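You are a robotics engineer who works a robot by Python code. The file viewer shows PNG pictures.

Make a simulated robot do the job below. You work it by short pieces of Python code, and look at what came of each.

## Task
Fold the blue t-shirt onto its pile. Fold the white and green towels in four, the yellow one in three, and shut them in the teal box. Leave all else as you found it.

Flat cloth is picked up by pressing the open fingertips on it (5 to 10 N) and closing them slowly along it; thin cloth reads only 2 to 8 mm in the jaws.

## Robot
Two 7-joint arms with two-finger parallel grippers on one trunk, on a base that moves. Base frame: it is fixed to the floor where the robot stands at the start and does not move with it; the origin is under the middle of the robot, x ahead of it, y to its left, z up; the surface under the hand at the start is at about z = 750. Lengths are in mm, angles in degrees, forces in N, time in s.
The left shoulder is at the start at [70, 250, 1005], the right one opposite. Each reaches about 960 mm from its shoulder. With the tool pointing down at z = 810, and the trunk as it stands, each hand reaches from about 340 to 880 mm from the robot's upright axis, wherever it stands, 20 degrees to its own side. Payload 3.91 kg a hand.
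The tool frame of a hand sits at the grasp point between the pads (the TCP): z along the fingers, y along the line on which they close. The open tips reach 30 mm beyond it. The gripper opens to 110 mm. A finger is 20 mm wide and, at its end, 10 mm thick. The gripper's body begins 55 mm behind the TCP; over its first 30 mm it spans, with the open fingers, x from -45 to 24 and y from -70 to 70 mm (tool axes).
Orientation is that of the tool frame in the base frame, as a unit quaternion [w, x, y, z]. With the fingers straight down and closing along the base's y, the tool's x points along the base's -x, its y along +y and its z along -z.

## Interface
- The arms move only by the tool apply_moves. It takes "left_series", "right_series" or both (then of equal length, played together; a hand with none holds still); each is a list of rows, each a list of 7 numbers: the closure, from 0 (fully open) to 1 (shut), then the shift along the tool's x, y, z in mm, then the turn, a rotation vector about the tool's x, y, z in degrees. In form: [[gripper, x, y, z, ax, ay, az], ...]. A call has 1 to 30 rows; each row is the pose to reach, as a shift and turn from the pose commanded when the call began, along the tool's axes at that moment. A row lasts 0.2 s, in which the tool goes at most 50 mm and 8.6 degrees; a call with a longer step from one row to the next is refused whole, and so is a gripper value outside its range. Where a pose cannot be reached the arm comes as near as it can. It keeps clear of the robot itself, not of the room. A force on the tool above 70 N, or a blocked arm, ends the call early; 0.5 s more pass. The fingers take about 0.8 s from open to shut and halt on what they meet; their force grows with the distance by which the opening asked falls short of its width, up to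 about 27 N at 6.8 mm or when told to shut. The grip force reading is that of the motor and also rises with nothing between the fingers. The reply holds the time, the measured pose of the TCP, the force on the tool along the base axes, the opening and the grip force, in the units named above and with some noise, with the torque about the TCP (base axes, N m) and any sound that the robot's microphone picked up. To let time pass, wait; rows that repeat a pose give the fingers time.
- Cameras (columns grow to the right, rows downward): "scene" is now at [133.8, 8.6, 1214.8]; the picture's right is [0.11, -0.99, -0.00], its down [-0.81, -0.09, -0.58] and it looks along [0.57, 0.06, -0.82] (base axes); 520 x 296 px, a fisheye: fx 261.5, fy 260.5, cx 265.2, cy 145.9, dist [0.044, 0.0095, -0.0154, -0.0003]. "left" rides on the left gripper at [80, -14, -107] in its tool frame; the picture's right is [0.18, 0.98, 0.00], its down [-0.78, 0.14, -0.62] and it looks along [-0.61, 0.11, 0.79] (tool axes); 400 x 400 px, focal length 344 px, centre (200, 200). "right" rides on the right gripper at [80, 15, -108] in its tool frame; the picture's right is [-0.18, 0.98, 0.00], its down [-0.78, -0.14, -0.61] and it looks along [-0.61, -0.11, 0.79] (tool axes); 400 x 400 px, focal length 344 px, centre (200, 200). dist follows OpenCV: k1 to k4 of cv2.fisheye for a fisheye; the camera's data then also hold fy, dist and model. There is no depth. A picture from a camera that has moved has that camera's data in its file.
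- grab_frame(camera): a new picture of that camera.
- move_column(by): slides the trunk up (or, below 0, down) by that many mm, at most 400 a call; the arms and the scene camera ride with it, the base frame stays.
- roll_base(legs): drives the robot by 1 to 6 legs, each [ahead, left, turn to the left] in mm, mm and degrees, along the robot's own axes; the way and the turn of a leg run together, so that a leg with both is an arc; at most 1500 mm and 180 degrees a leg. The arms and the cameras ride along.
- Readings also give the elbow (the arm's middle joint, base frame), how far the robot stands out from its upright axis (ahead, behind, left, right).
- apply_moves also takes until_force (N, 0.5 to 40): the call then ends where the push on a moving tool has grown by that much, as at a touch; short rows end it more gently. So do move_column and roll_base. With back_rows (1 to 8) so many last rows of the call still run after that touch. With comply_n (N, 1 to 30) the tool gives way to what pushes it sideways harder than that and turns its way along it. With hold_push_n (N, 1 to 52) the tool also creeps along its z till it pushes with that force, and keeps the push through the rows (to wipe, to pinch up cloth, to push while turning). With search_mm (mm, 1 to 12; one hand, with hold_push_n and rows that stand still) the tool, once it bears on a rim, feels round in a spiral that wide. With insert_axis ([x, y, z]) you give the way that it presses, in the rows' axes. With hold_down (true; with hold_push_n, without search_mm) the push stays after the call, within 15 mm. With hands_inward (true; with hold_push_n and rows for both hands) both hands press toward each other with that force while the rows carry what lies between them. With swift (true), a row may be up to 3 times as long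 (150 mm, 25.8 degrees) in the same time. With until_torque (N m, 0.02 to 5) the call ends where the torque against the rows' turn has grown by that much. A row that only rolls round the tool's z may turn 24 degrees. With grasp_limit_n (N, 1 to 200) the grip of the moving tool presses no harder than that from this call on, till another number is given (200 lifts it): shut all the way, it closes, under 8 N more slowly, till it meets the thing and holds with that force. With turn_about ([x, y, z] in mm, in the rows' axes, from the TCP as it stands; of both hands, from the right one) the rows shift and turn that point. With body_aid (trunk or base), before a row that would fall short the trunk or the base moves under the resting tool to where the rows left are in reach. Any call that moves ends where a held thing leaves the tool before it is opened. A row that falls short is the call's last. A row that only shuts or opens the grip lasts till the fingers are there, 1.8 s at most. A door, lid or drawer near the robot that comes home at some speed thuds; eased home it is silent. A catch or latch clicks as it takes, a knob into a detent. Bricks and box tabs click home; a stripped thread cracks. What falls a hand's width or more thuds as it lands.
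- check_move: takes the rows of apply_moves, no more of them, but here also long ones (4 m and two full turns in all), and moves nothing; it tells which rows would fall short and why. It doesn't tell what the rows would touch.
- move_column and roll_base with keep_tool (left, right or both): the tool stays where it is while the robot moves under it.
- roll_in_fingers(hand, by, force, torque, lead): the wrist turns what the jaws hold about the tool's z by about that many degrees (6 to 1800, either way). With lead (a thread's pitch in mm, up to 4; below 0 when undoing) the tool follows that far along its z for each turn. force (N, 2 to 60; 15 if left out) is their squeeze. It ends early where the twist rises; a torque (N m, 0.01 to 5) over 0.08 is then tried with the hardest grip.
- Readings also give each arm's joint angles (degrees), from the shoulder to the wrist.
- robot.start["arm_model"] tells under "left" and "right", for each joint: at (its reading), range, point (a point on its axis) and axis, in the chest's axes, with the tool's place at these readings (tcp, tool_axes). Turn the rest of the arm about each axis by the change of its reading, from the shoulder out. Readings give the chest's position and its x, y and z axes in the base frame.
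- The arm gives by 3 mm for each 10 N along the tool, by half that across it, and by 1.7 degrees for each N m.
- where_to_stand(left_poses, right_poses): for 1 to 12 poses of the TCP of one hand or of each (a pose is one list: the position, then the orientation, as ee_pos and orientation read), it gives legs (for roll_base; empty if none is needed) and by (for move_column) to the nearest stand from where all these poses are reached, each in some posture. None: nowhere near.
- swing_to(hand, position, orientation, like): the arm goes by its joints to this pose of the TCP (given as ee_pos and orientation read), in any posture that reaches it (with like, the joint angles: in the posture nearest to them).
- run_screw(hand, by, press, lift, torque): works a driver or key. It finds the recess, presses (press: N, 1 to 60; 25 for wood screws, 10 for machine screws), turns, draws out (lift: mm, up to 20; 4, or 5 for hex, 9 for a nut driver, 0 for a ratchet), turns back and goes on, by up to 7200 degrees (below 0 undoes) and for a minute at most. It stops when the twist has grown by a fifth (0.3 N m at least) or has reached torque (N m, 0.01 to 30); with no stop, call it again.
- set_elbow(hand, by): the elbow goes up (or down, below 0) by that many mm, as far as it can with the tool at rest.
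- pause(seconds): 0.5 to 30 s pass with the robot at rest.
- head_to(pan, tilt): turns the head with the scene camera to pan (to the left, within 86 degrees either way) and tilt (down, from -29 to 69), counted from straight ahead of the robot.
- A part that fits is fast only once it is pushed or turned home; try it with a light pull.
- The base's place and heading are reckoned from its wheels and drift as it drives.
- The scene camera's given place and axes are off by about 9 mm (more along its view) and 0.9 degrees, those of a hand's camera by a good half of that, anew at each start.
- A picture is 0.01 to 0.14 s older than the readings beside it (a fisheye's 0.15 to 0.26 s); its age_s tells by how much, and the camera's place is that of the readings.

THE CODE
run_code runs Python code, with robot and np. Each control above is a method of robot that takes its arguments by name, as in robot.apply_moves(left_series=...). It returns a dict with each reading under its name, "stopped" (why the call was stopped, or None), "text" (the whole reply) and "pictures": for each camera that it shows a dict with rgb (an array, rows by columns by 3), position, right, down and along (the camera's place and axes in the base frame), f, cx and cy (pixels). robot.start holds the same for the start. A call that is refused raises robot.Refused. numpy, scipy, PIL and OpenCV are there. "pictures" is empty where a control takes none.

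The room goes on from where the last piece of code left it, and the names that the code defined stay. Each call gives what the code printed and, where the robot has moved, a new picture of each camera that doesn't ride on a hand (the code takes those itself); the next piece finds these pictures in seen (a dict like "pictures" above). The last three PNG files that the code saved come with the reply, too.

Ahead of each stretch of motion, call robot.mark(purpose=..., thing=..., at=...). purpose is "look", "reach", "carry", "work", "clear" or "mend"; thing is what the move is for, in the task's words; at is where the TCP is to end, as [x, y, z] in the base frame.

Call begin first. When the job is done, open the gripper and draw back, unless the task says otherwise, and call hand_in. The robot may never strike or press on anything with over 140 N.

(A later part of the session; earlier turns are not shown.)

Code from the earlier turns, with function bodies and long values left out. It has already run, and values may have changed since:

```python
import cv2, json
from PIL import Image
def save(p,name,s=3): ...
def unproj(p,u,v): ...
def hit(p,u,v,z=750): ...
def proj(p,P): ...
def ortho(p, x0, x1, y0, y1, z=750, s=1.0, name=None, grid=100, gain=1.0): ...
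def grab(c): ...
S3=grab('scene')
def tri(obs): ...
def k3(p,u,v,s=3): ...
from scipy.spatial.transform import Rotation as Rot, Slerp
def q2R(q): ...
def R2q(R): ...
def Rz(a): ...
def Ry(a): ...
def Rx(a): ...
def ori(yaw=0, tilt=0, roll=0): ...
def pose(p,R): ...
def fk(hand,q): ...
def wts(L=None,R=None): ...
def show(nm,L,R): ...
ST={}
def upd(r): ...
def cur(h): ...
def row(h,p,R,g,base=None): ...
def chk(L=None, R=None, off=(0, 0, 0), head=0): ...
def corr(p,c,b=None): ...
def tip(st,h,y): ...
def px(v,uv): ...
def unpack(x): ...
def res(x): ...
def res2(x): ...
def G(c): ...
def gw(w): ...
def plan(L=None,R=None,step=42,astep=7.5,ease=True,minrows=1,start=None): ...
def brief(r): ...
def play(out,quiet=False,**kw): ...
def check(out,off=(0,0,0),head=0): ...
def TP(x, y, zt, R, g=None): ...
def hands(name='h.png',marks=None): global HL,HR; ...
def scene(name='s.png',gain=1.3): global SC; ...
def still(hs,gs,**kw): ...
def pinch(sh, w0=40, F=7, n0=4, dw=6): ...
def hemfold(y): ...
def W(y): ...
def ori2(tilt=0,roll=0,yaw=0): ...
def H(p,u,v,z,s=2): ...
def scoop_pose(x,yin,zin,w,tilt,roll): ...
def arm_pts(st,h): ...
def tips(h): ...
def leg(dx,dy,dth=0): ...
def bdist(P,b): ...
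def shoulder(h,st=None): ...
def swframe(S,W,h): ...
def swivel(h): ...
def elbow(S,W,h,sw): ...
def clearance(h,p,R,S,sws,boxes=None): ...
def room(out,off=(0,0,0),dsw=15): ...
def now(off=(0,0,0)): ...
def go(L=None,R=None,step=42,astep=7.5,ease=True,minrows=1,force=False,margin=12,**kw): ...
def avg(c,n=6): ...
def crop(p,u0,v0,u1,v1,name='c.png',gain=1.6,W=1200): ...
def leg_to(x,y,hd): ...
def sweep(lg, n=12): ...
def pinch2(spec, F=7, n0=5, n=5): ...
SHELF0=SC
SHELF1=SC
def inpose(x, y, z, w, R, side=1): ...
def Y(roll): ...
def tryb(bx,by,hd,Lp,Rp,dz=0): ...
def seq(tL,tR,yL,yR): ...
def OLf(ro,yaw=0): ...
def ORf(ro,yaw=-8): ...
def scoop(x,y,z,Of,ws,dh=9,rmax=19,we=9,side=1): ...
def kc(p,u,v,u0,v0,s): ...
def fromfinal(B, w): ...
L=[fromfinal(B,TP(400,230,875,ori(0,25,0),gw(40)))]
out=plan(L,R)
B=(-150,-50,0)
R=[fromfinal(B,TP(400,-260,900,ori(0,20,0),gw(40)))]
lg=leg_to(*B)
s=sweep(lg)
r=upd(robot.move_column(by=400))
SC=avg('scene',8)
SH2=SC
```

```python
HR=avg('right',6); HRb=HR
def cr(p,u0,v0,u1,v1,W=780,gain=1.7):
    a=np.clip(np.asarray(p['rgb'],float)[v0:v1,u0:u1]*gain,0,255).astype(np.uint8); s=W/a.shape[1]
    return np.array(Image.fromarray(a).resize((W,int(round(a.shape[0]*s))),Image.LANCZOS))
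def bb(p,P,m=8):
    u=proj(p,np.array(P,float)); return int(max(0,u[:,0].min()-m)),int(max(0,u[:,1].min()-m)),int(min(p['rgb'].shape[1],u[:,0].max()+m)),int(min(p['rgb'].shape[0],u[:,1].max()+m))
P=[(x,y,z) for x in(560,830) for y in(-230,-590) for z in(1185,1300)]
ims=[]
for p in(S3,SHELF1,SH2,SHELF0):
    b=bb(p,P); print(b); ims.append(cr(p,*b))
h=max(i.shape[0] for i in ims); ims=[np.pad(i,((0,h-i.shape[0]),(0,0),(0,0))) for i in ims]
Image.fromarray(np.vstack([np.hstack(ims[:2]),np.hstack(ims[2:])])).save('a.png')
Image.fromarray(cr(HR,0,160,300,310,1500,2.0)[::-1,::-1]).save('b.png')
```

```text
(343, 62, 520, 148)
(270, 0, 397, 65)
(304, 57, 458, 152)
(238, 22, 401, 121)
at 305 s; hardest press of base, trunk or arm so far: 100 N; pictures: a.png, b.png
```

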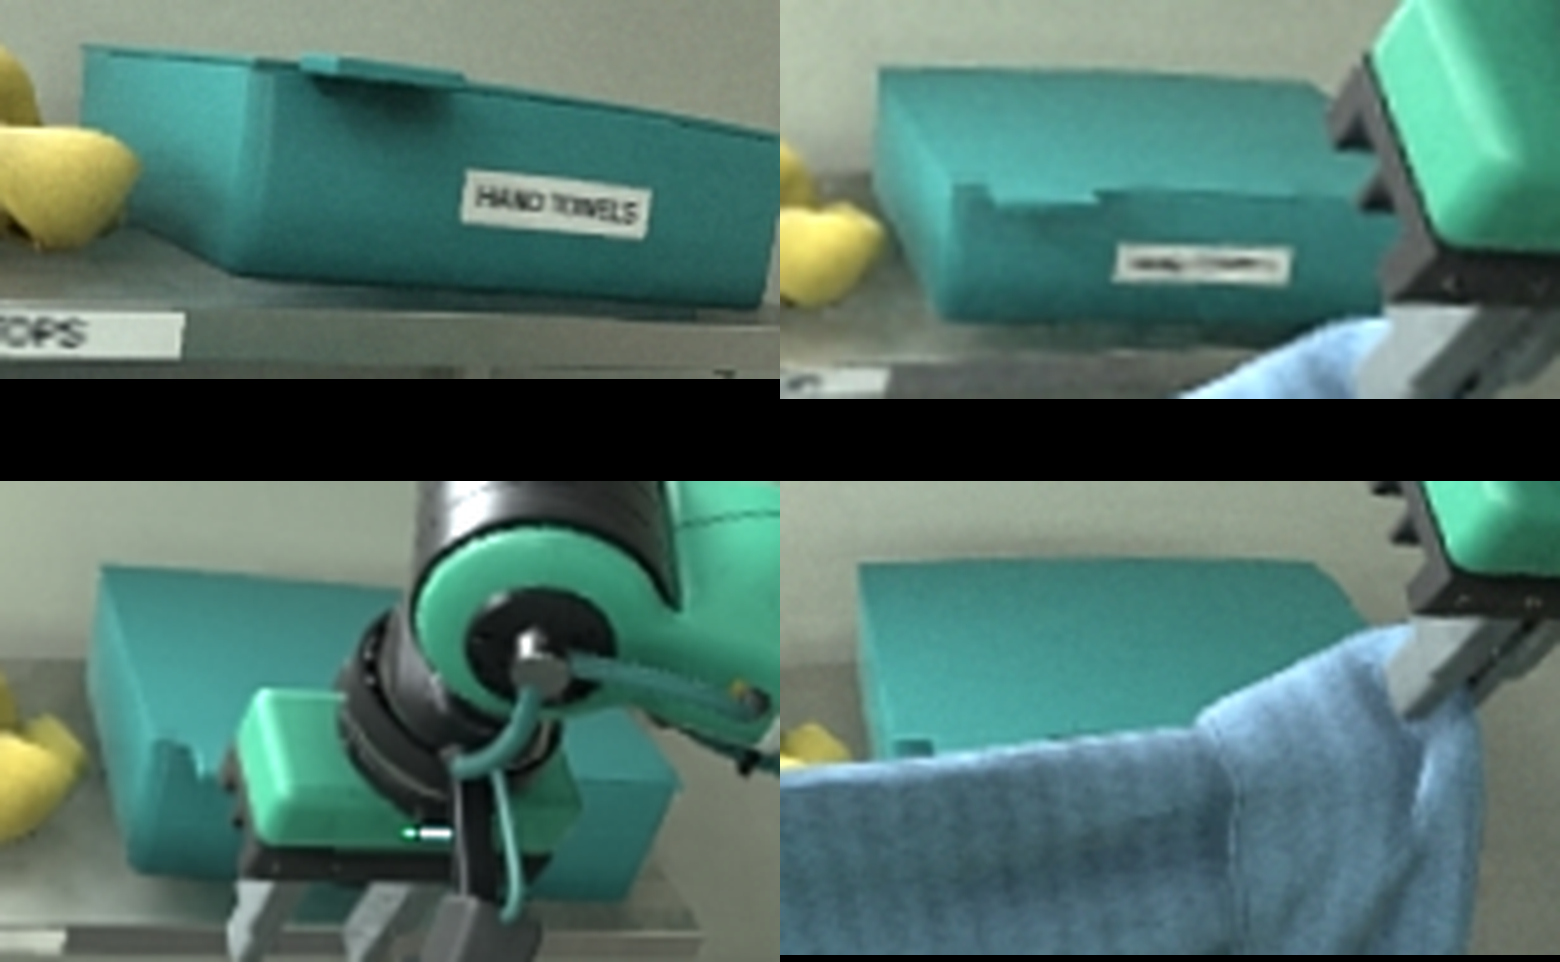

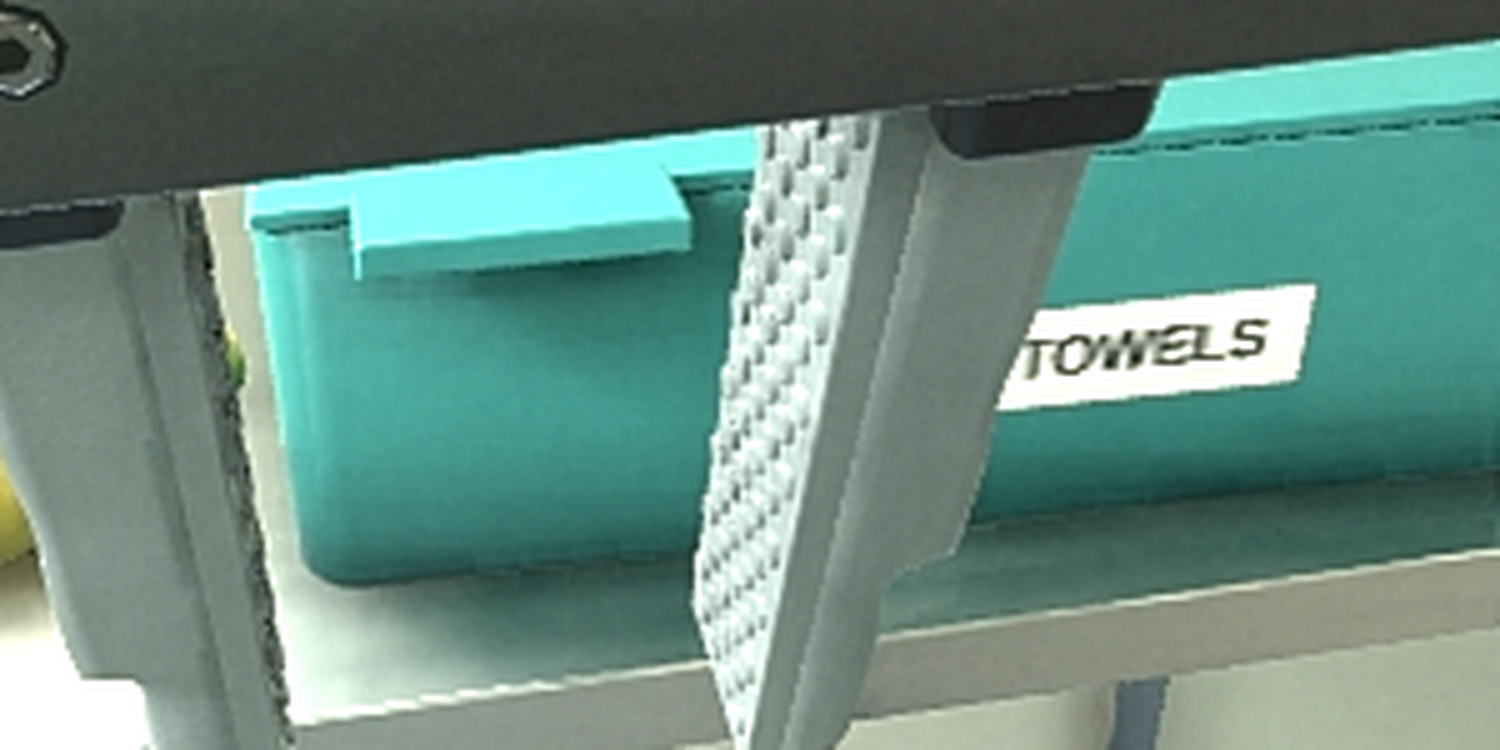

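```python
def T(*o): 
    x,e=tri([(p,u-.5,v-.5) for p,u,v in o]); return x,e
print('lid FL',T((HRb,250.4,267.2),(SHELF1,298.2,30.1),(SH2,334.6,108.5),(SHELF0,262,76.5),(S3,400.9,75.6)), T((HRb,250.4,267.2),(SH2,334.6,108.5)))
print('lid BL',T((SHELF1,286.3,11.1),(SH2,324.5,74),(SHELF0,254.7,39.3),(S3,361.6,72.2)))
print('lid BR',T((SHELF1,356.6,13.4),(SHELF0,349.2,39.1)))
print('tab FL',T((HRb,228.6,260.6),(SHELF1,305.3,33.1),(S3,419,74.5)))
print('tab FR',T((HRb,162,266.4),(SHELF1,322.1,32.9),(S3,448.5,78.8)))
for z in(1283,1288,1293):
    print(z,'FR',hit(SH2,437,115.1,z).round(),'BR',hit(SHELF0,348.7,38.6,z).round(),hit(SHELF1,356.1,12.9,z).round(),'FL',hit(SH2,334.1,108,z).round(),hit(HRb,249.9,266.7,z).round(),'BL',hit(SH2,324,73.5,z).round(),'tab',hit(HRb,228.1,260.1,z).round(),hit(HRb,161.5,265.9,z).round(),hit(HRb,229.1,268.5,z).round(),hit(HRb,165.1,274.5,z).round())
print('bottom',hit(SH2,330.2,133.3,1189).round(),hit(SH2,427.5,138.5,1189).round(),hit(HRb,(1500-310)/5,160+(750-583)/5,1189).round())
print('shelf edge',hit(HRb,(1500-290)/5,160+(750-722)/5,1189).round(),hit(HRb,0,160+(750-550)/5,1189).round(),hit(SH2,441,146,1189).round())
crop(SHELF0,335,30,375,65,name='a.png',gain=2.2,W=800); crop(SH2,415,90,455,150,name='b.png',gain=2.2,W=600)
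```

```text
lid FL (array([ 580.7, -238. , 1286.6]), [5.7, 2.9, 1.3, 1.2, 8.5]) (array([ 591.5, -242.9, 1279.8]), [0.2, 0.2])
lid BL (array([ 782.5, -243.9, 1294.4]), [7.0, 5.4, 3.5, 11.3])
lid BR (array([ 825.1, -583.5, 1268.5]), [1.9, 1.9])
tab FL (array([ 550.2, -254.9, 1289.8]), [6.4, 5.2, 8.4])
tab FR (array([ 544.2, -312.1, 1290.3]), [5.4, 3.6, 6.1])
1283 FR [ 576. -558. 1283.] BR [ 794. -564. 1283.] [ 779. -560. 1283.] FL [ 586. -241. 1283.] [ 583. -243. 1283.] BL [ 807. -256. 1283.] tab [ 561. -262. 1283.] [ 557. -321. 1283.] [ 582. -262. 1283.] [ 579. -323. 1283.]
1288 FR [ 567. -550. 1288.] BR [ 783. -558. 1288.] [ 764. -551. 1288.] FL [ 578. -238. 1288.] [ 570. -243. 1288.] BL [ 795. -253. 1288.] tab [ 549. -261. 1288.] [ 545. -318. 1288.] [ 569. -262. 1288.] [ 566. -320. 1288.]
1293 FR [ 559. -543. 1293.] BR [ 772. -552. 1293.] [ 749. -542. 1293.] FL [ 569. -236. 1293.] [ 557. -243. 1293.] BL [ 784. -250. 1293.] tab [ 536. -260. 1293.] [ 533. -314. 1293.] [ 555. -261. 1293.] [ 553. -317. 1293.]
bottom [ 601. -249. 1189.] [ 585. -569. 1189.] [ 602. -245. 1189.]
shelf edge [ 552. -237. 1189.] [ 552. -499. 1189.] [ 549. -602. 1189.]
at 305 s; hardest press of base, trunk or arm so far: 100 N; pictures: a.png, b.png
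```

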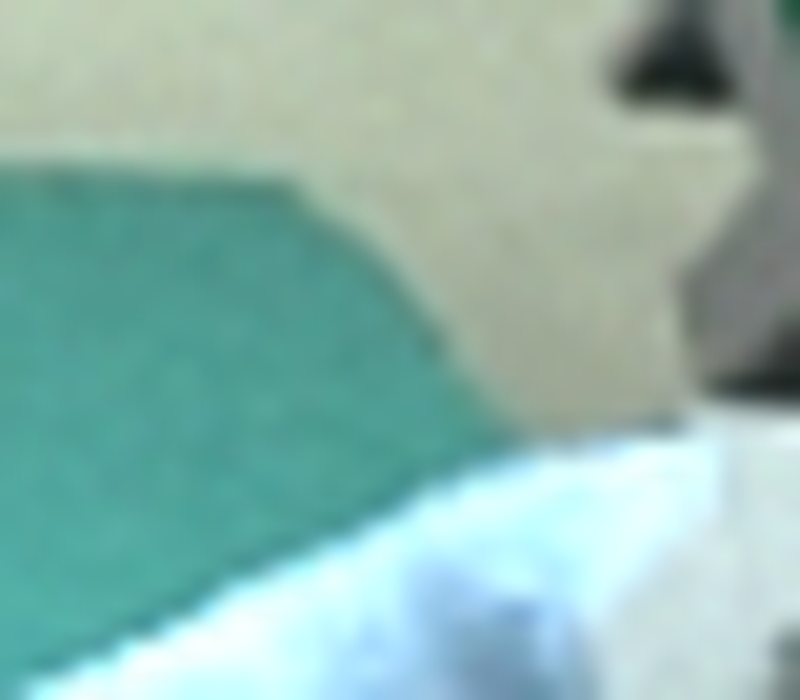

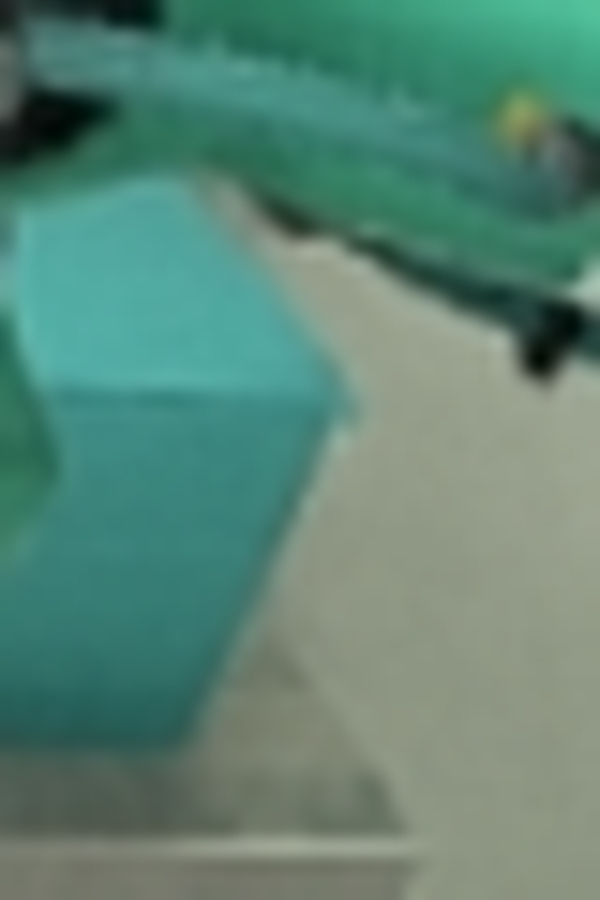

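```python
BY=-3.2
def OT(a): return Rz(BY)@Rx(a-90)@ori(0,90,0)   # fingers along the hinge, a = lid angle
print(OT(0).round(2))
R=[TP(470,-280,1295,Rz(BY)@Rx(-45)@ori(0,55,0),gw(36)),TP(545,-292,1275,OT(0),gw(36))]
L=[TP(490,275,1335,ori(0,10,0),gw(80)),TP(560,300,1335,ori(0,0,0),gw(100))]
out=plan(L,R); print(len(out['left']),check(out),room(out))
HG=np.array([582.,-566,1276]); AX=Rz(BY)@np.array([1.,0,0])
def lidpose(a,tip0,g):
    Q=Rot.from_rotvec(AX*np.radians(a)).as_matrix(); p=HG+Q@(np.array(tip0)-HG); return TP(*p,OT(a),g)
print(chk(None,[R[0],R[1]]+[lidpose(a,(588,-294,1275),0) for a in range(0,131,10)]))
```

```text
[[-0.06  0.    1.  ]
 [-1.    0.   -0.06]
 [-0.   -1.   -0.  ]]
16 right hand would fall short: row 13, 14, 15, 16 (row 13: joint 3, 5 at its end (1 is at the shoulder); short by 8.0 mm and 5.0 degrees; another posture of the arm reaches the last pose; with body_aid the robot looks for a place from which the rows are in reach) {'left': (214, 'hand/wall', 15), 'right': (80, 'hand/shelf', 15)}
right hand would fall short: row 2, 3, 4, 5, 6, 7, 8, 9, 10 (row 2: joint 3, 5 at its end (1 is at the shoulder); short by 31.0 mm and 22.0 degrees; another posture of the arm reaches the last pose; with body_aid the robot looks for a place from which the rows are in reach)
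at 305 s; hardest press of base, trunk or arm so far: 100 N; pictures: scene
```

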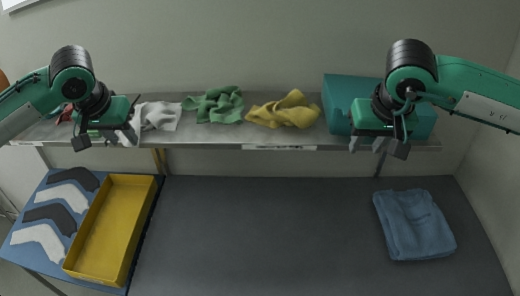

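```python
def OT(a,pitch=20,yaw=0): return Rz(BY+yaw)@Ry(pitch)@Rx(a-90)@ori(0,90,0)
def lidtip(a,tip0): return HG+Rot.from_rotvec(AX*np.radians(a)).as_matrix()@(np.array(tip0)-HG)
for yaw in(0,10,20):
  for pitch in(10,15,20,25,30):
    W=[TP(470,-280,1305,Rz(BY)@Rx(-45)@ori(0,50,0)),TP(545,-292,1290,OT(0,pitch,yaw))]+[TP(*lidtip(a,(588,-294,1275)),OT(a,pitch,yaw*(1-min(a,90)/90))) for a in range(0,131,10)]
    print(yaw,pitch,chk(None,W)[:170])
```

```text
0 10 right hand would fall short: row 2, 3, 4, 5 (row 2: joint 3, 5 at its end (1 is at the shoulder); short by 15.0 mm and 11.0 degrees; another posture of the arm reaches th
0 15 right hand would fall short: row 2, 3, 4 (row 2: joint 3, 5 at its end (1 is at the shoulder); short by 8.0 mm and 6.0 degrees; another posture of the arm reaches the las
0 20 every row is in reach
0 25 every row is in reach
0 30 every row is in reach
10 10 right hand would fall short: row 2, 3, 4, 5, 6 (row 2: joint 3, 5 at its end (1 is at the shoulder); short by 28.0 mm and 24.0 degrees; another posture of the arm reaches
10 15 right hand would fall short: row 2, 3, 4 (row 2: joint 3, 5 at its end (1 is at the shoulder); short by 22.0 mm and 19.0 degrees; another posture of the arm reaches the l
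10 20 right hand would fall short: row 3 (row 3: joint 5, 7 at its end (1 is at the shoulder); short by 31.0 mm and 1.0 degrees; another posture of the arm reaches the last pos
10 25 every row is in reach
10 30 every row is in reach
20 10 right hand would fall short: row 2, 3, 4, 5, 6 (row 2: joint 3, 5 at its end (1 is at the shoulder); short by 37.0 mm and 34.0 degrees; another posture of the arm reaches
20 15 right hand would fall short: row 2, 3, 4 (row 2: joint 3, 5 at its end (1 is at the shoulder); short by 33.0 mm and 30.0 degrees; another posture of the arm reaches the l
20 20 right hand would fall short: row 2, 3 (row 2: joint 5, 7 at its end (1 is at the shoulder); short by 9.0 mm and 10.0 degrees; another posture of the arm reaches the last 
20 25 every row is in reach
20 30 every row is in reach
at 305 s; hardest press of base, trunk or arm so far: 100 N; pictures: scene
```

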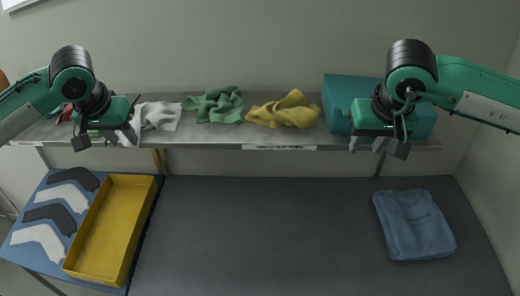

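```python
robot.mark(purpose='reach',thing='teal box',at=[515,-292,1305])
R=[TP(470,-280,1305,Rz(BY)@Rx(-45)@ori(0,48,0),gw(40)),TP(540,-291,1292,OT(0,26),gw(40))]
L=[TP(490,275,1335,ori(0,10,0),gw(80)),TP(560,300,1335,ori(0,0,0),gw(100))]
r=go(L,R)
HL=avg('left',4);HR=avg('right',4); HLw=HL; HRc=HR
Image.fromarray(np.hstack([cr(HL,0,0,400,400,800,1.0),cr(HR,0,0,400,400,800,1.3)])).save('h.png')
SC=avg('scene',6); save({'rgb':np.clip(SC['rgb']*1.2,0,255)},'s.png'); SH3=SC
```

```text
t=308.9 stop=None
 left p=[559.9, 299.5, 1363.6] F=[-0.6, -0.3, -0.2] w=100.1 gf=0.1 q=[100, 41, -82, 68, 92, -106, 28] elb=[229, 447, 1456]
 right p=[513.9, -289.1, 1305.6] F=[-0.1, 0.4, 0.2] w=39.6 gf=0.0 q=[125, 44, -134, 121, -152, 59, -162] elb=[175, -569, 1558]
 chest [-143.0, -51.3, 1399.7] base [-150.6, -52.6, 0.3]
 left joints allow a turn about the tool's z of: [190.0, -140.0] | right joints allow a turn about the tool's z of: [360.0, -20.0] | hardest press of base, trunk or arm so far: 100 N | stops so far: 1
at 309 s; hardest press of base, trunk or arm so far: 100 N; pictures: scene, h.png, s.png
```

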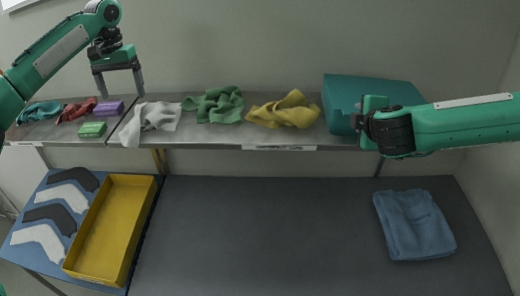

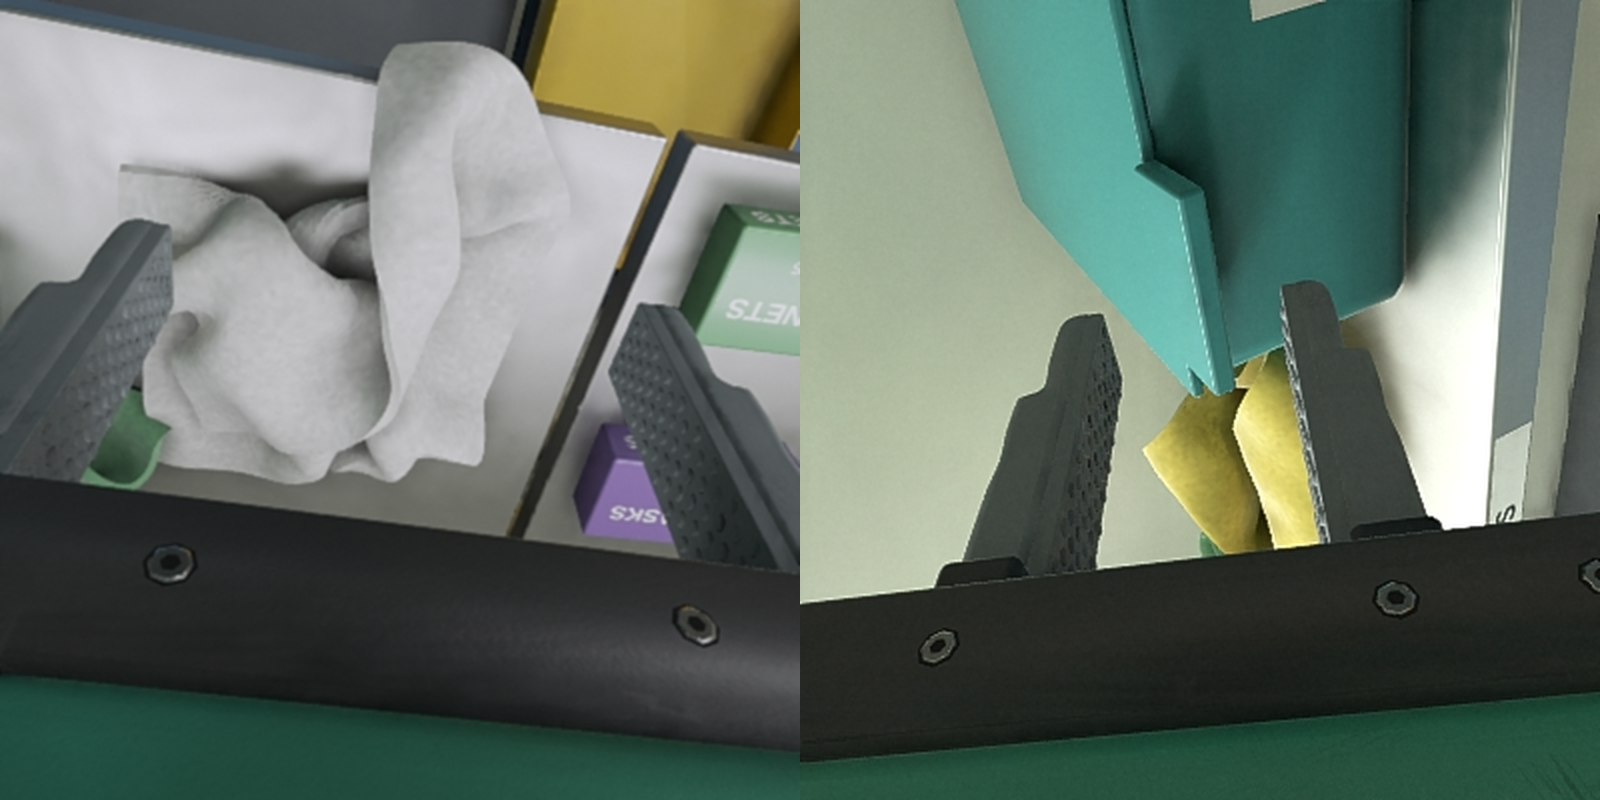

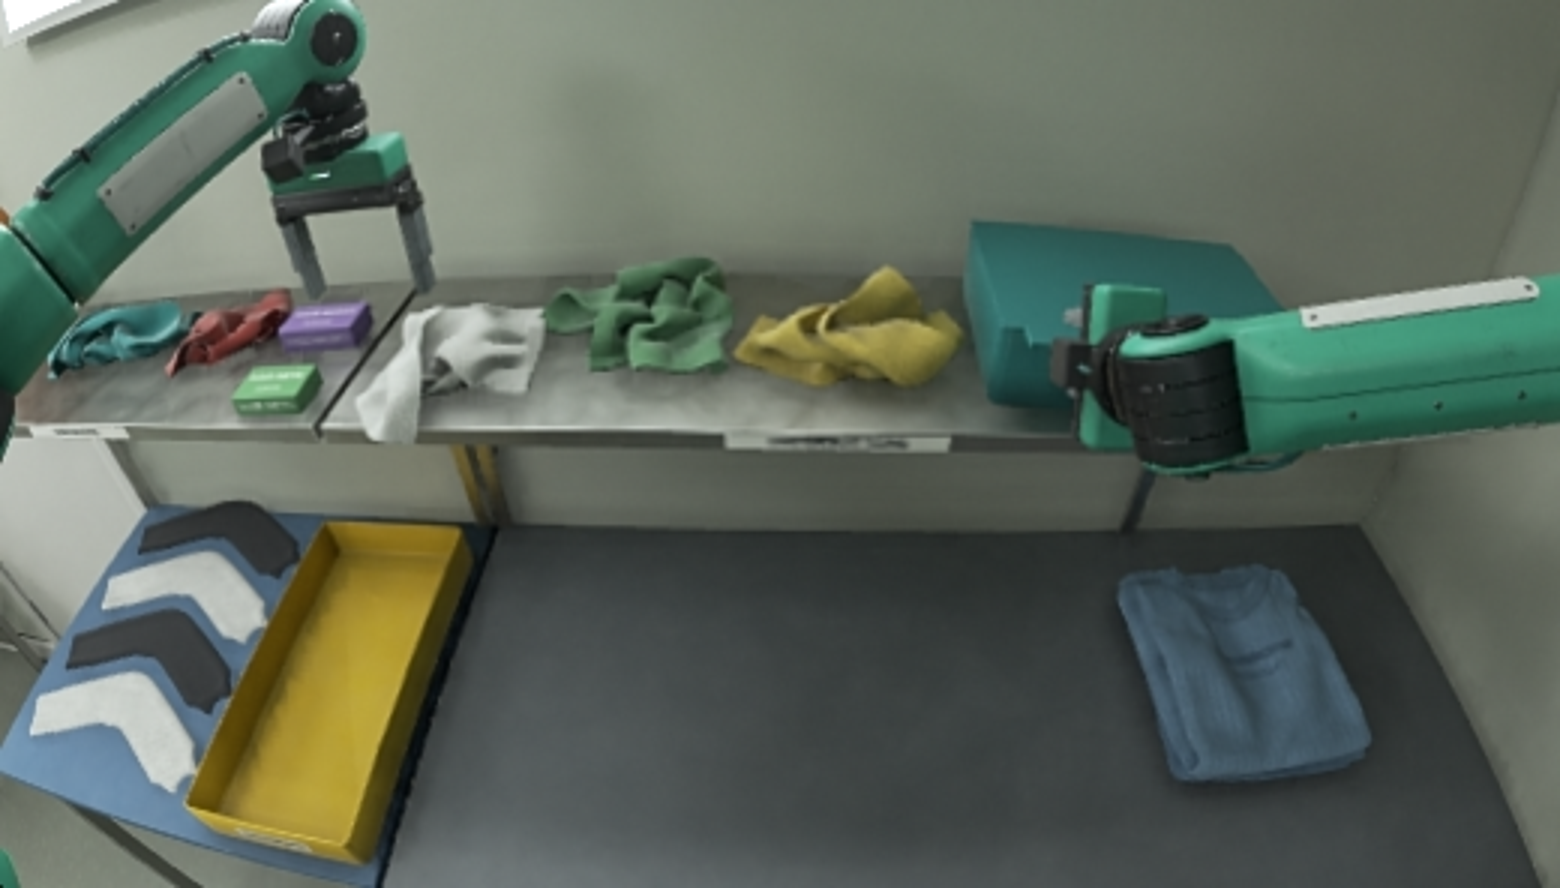

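```python
print('tab FR top',T((HRb,162,266.4),(HRc,381/2,198/2)))
print('tab FL top',T((HRb,228.6,260.6),(HRc,414/2,393/2)))
print('tab FR bottom',T((HRb,162,160+(750-249)/5),(HRc,403/2,191/2)))
print('root R',T((HRb,165.6,275),(HRc,337/2,168/2)))
print('lid FL',T((HRb,250.4,267.2),(HRc,394/2,396/2)))
print('lid BL',T((SH3,972/3,222/3),(HRc,223/2,205/2)))
for z in(1277,1280): print(z,'BR',hit(SH3,1232/3-.5,244/3-.5,z).round(),'BL',hit(SH3,972/3-.5,222/3-.5,z).round(),'FR',hit(SH2,436.5,115.1,z).round(),'FL',hit(SH3,1001/3-.5,327/3-.5,z).round())
```

```text
tab FR top (array([ 550.6, -319.2, 1285.6]), [0.1, 0.1])
tab FL top (array([ 557. , -261.3, 1285.2]), [0.5, 0.5])
tab FR bottom (array([ 550.3, -319.1, 1280.1]), [0.0, 0.0])
root R (array([ 573.8, -321.8, 1285.9]), [0.7, 0.7])
lid FL (array([ 585.5, -243.1, 1282.4]), [0.2, 0.2])
lid BL (array([ 809.7, -254.9, 1283.5]), [1.8, 1.8])
1277 BR [ 813. -584. 1277.] BL [ 821. -257. 1277.] FR [ 585. -564. 1277.] FL [ 594. -241. 1277.]
1280 BR [ 806. -579. 1280.] BL [ 814. -255. 1280.] FR [ 580. -560. 1280.] FL [ 589. -239. 1280.]
at 309 s; hardest press of base, trunk or arm so far: 100 N; pictures: none, as the robot has not moved
```

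```python
BY=-3.6; AX=Rz(BY)@np.array([1.,0,0]); HG=np.array([573.,-560,1281]); TIP0=np.array([576.,-290,1279])
robot.mark(purpose='reach',thing='teal box',at=[550,-288,1292])
r=go(None,[TP(*TIP0,OT(0,26),gw(24))],step=14,quiet=True); a=G('right')
robot.mark(purpose='work',thing='teal box',at=[535,-600,1565])
r=go(None,[TP(*lidtip(x,TIP0),OT(x,26),gw(24)) for x in(2,4,7)],step=10,until_force=8)
HR=G('right'); Image.fromarray(np.hstack([cr(a,0,0,400,400,800,1.3),cr(HR,0,0,400,400,800,1.3)])).save('h.png')
SC=avg('scene',3); crop(SC,300,50,470,160,name='s.png',gain=1.6)
```

```text
t=312.2 stop=None
 left p=[560.4, 299.4, 1363.7] F=[-0.1, -0.3, 0.0] w=100.1 gf=0.0 q=[100, 41, -82, 68, 92, -106, 28] elb=[229, 447, 1456]
 right p=[548.5, -290.4, 1323.6] F=[-1.3, 0.0, -1.2] w=23.8 gf=0.8 q=[124, 43, -131, 114, -147, 56, -161] elb=[182, -563, 1556]
 chest [-142.9, -51.6, 1399.7] base [-150.6, -52.6, 0.3]
 right joints allow a turn about the tool's z of: [360.0, -20.0] | hardest press of base, trunk or arm so far: 100 N | stops so far: 1
at 312 s; hardest press of base, trunk or arm so far: 100 N; pictures: scene, h.png, s.png
```

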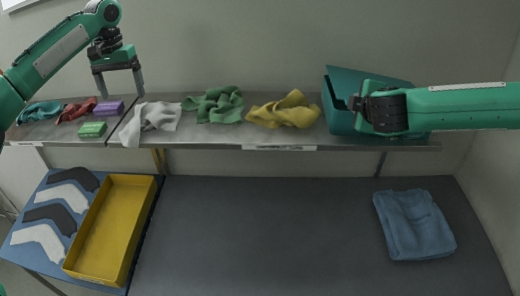

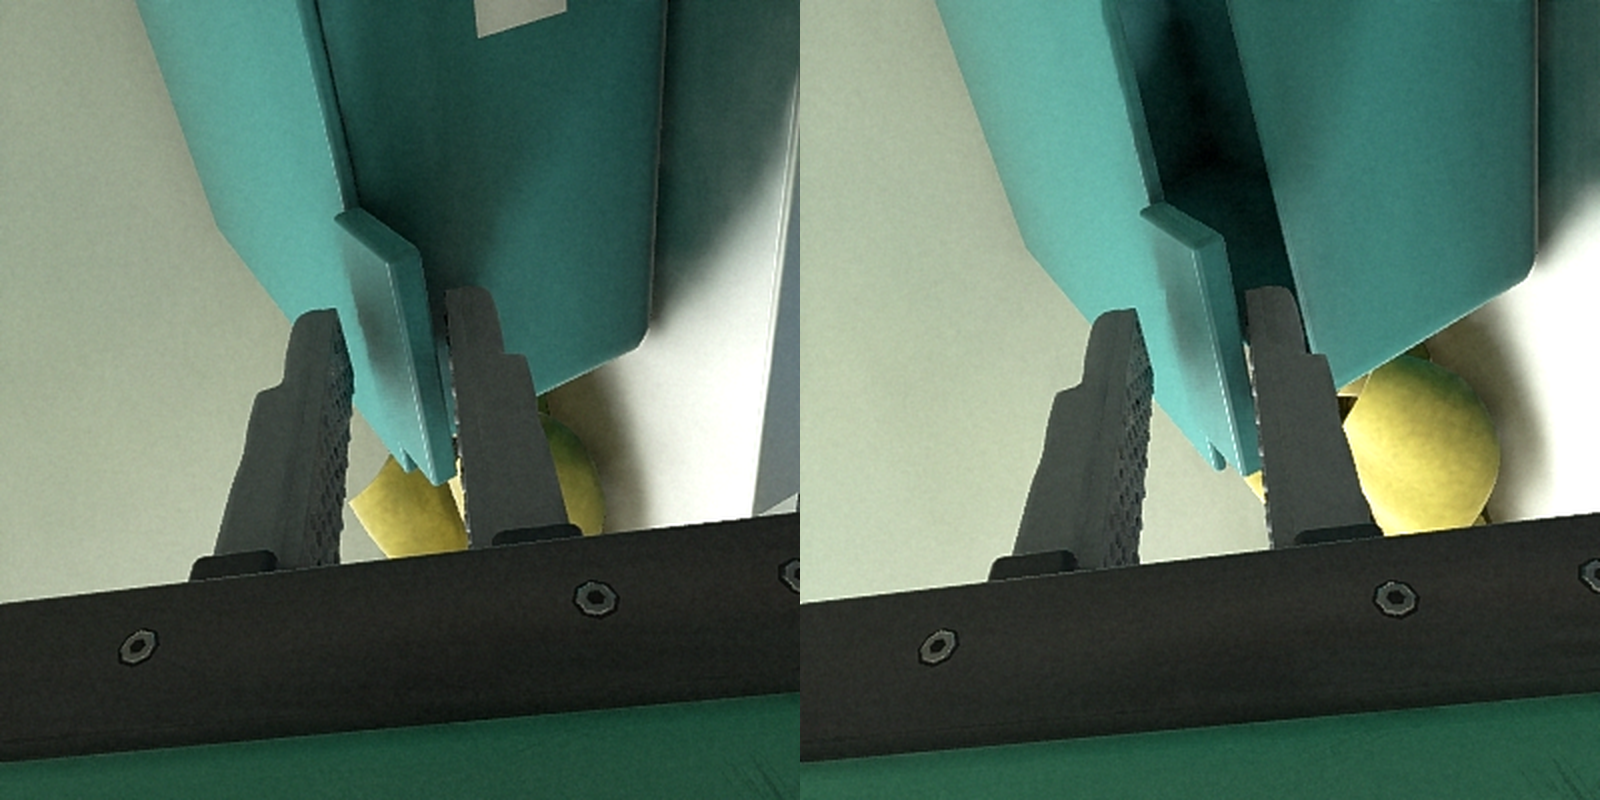

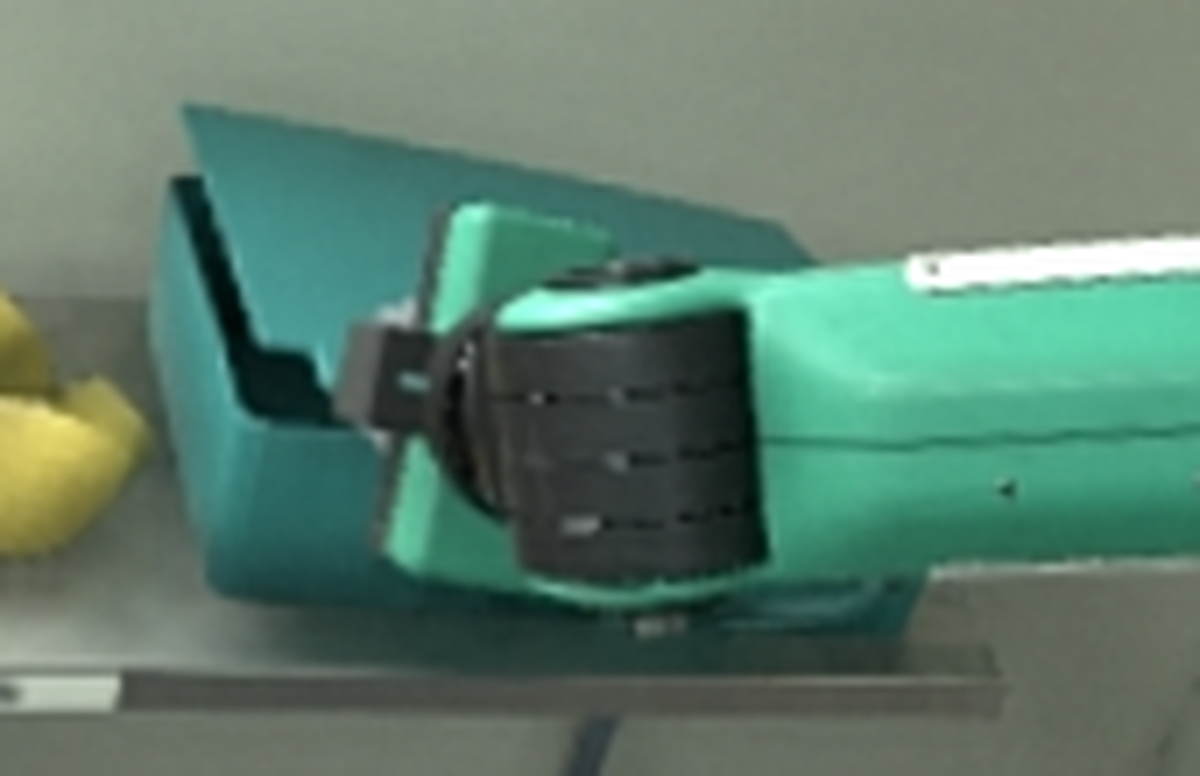

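```python
W=[TP(*lidtip(x,TIP0),OT(x,26-10*x/90),gw(24-4*x/90)) for x in list(range(15,86,10))+[92]]
r=go(None,W,step=32)
HR=G('right'); Image.fromarray(cr(HR,0,0,400,400,800,1.3)).save('h.png')
SC=avg('scene',3); save({'rgb':np.clip(SC['rgb']*1.3,0,255)},'s.png')
```

```text
t=315.4 stop=None
 left p=[560.6, 298.3, 1363.8] F=[0.1, -0.3, 0.1] w=100.1 gf=0.1 q=[100, 41, -82, 68, 92, -106, 27] elb=[230, 447, 1456]
 right p=[529.5, -566.6, 1557.2] F=[0.0, 0.4, -0.1] w=20.9 gf=0.0 q=[135, 74, -112, 99, -116, 45, -138] elb=[17, -681, 1483]
 chest [-143.8, -52.6, 1399.6] base [-150.6, -52.6, 0.3]
 right joints allow a turn about the tool's z of: [310.0, -40.0] | hardest press of base, trunk or arm so far: 100 N | stops so far: 1
at 315 s; hardest press of base, trunk or arm so far: 100 N; pictures: scene, h.png, s.png
```

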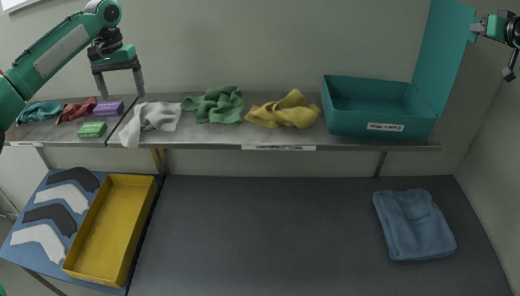

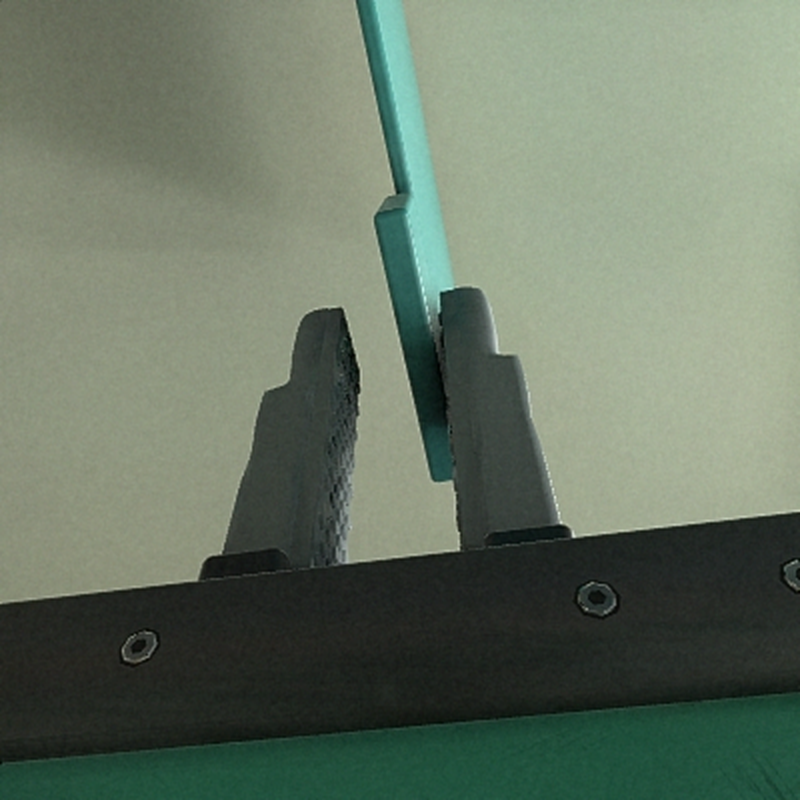

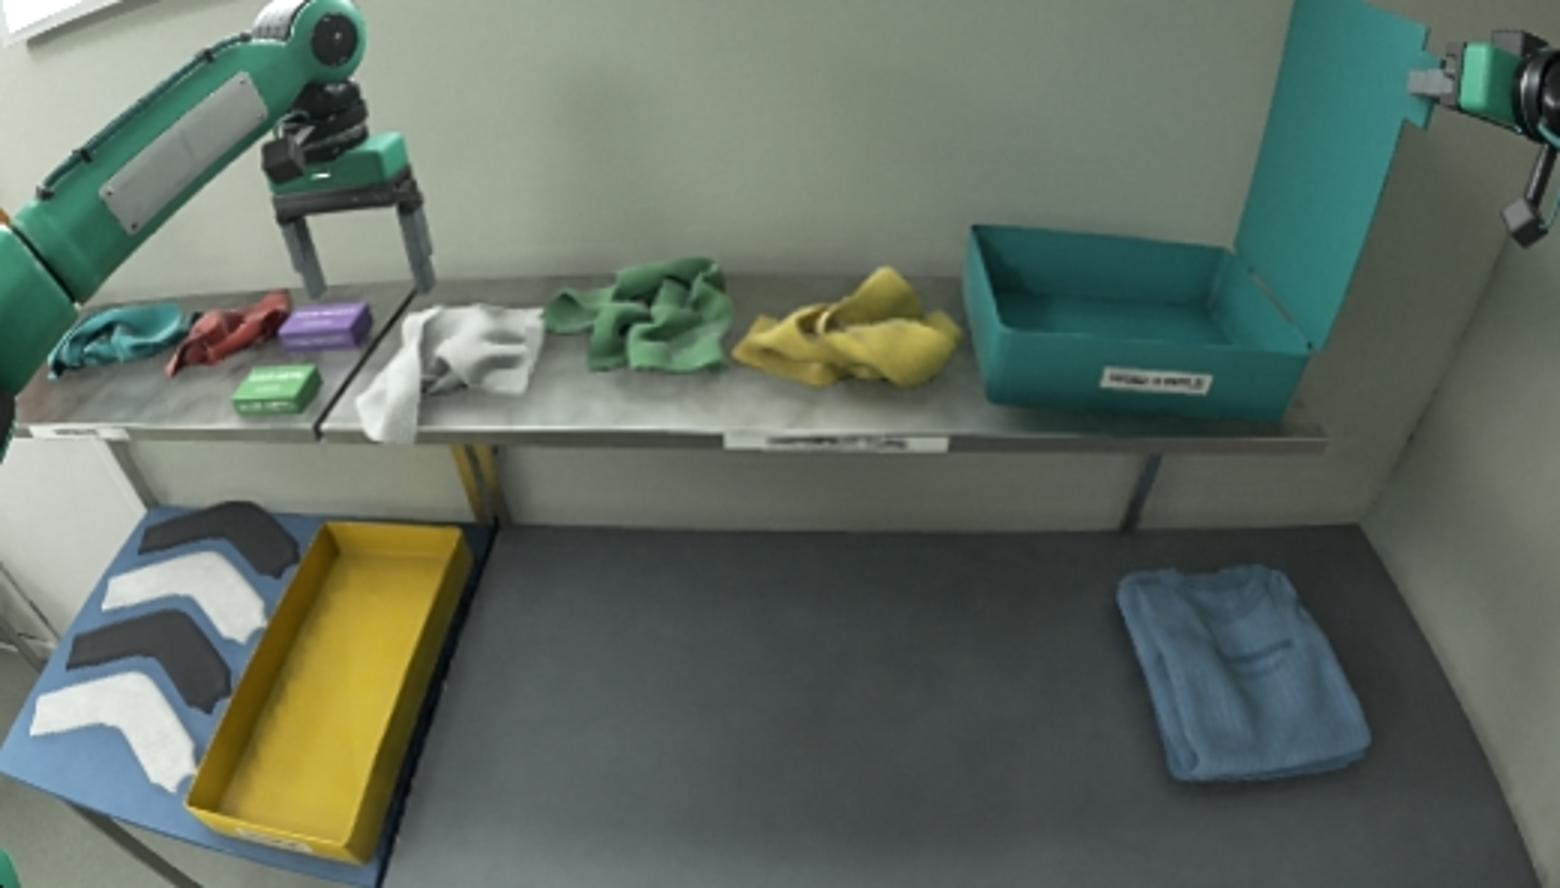

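```python
def lidw(a,w,pitch=16):
    # inner finger stays where it would be with a 20 mm opening
    Rr=OT(a,pitch); p=lidtip(a,TIP0)-Rr[:,1]*(w-20)/2
    return TP(*p,Rr,gw(w))
r=go(None,[lidw(98,44)],step=10)
HR=G('right'); a=cr(HR,0,0,400,400,700,1.3)
SC=avg('scene',3); b=cr(SC,300,0,520,160,960,1.4); Image.fromarray(np.hstack([a[:698],b[:698]])).save('h.png')
```

```text
t=317.7 stop=None
 left p=[560.5, 298.3, 1363.8] F=[0.0, -0.1, 0.1] w=100.1 gf=0.1 q=[100, 41, -82, 68, 92, -106, 27] elb=[230, 447, 1456]
 right p=[527.1, -603.0, 1555.9] F=[-0.1, 0.3, 0.0] w=44.9 gf=0.0 q=[134, 77, -110, 95, -111, 43, -140] elb=[8, -686, 1472]
 chest [-143.9, -52.5, 1399.6] base [-150.6, -52.6, 0.3]
 right joints allow a turn about the tool's z of: [310.0, -30.0] | hardest press of base, trunk or arm so far: 100 N | stops so far: 1
at 318 s; hardest press of base, trunk or arm so far: 100 N; pictures: scene, h.png
```

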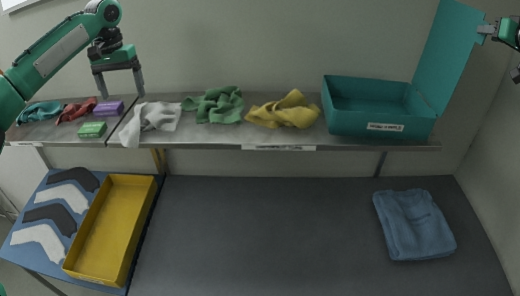

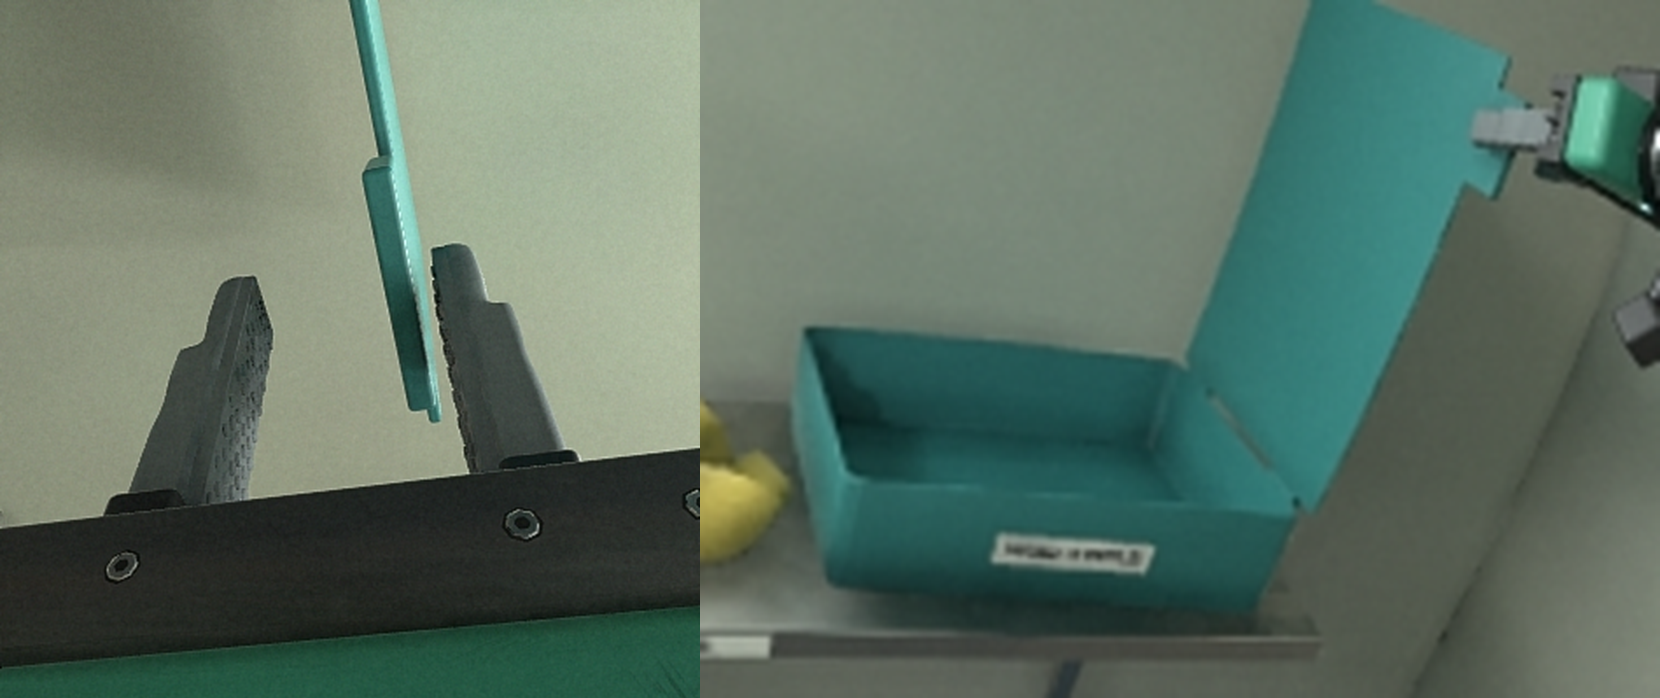

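```python
import time
a=G('right'); time.sleep(2); b=G('right')
print(np.abs(a['rgb'].astype(float)-b['rgb'])[50:250,190:260].mean(),np.abs(a['rgb'].astype(float)-b['rgb'])[0:100,0:100].mean())
HLw=avg('left',8)
im=ortho(HLw,500,800,170,440,z=1200,s=4,grid=50,gain=1.0)
g=im.astype(float); bl=cv2.GaussianBlur(g,(0,0),12); Image.fromarray(np.clip(128+(g-bl)*3.0+(bl-150)*0.8,0,255).astype(np.uint8)).save('a.png')
Image.fromarray(np.hstack([cr(a,150,0,350,300,400,1.3),cr(b,150,0,350,300,400,1.3)])).save('b.png')
crop(SH3,105,85,200,155,name='c.png',gain=1.3,W=950)
```

```text
2.175357142857143 2.021166666666667
at 318 s; hardest press of base, trunk or arm so far: 100 N; pictures: a.png, b.png, c.png
```

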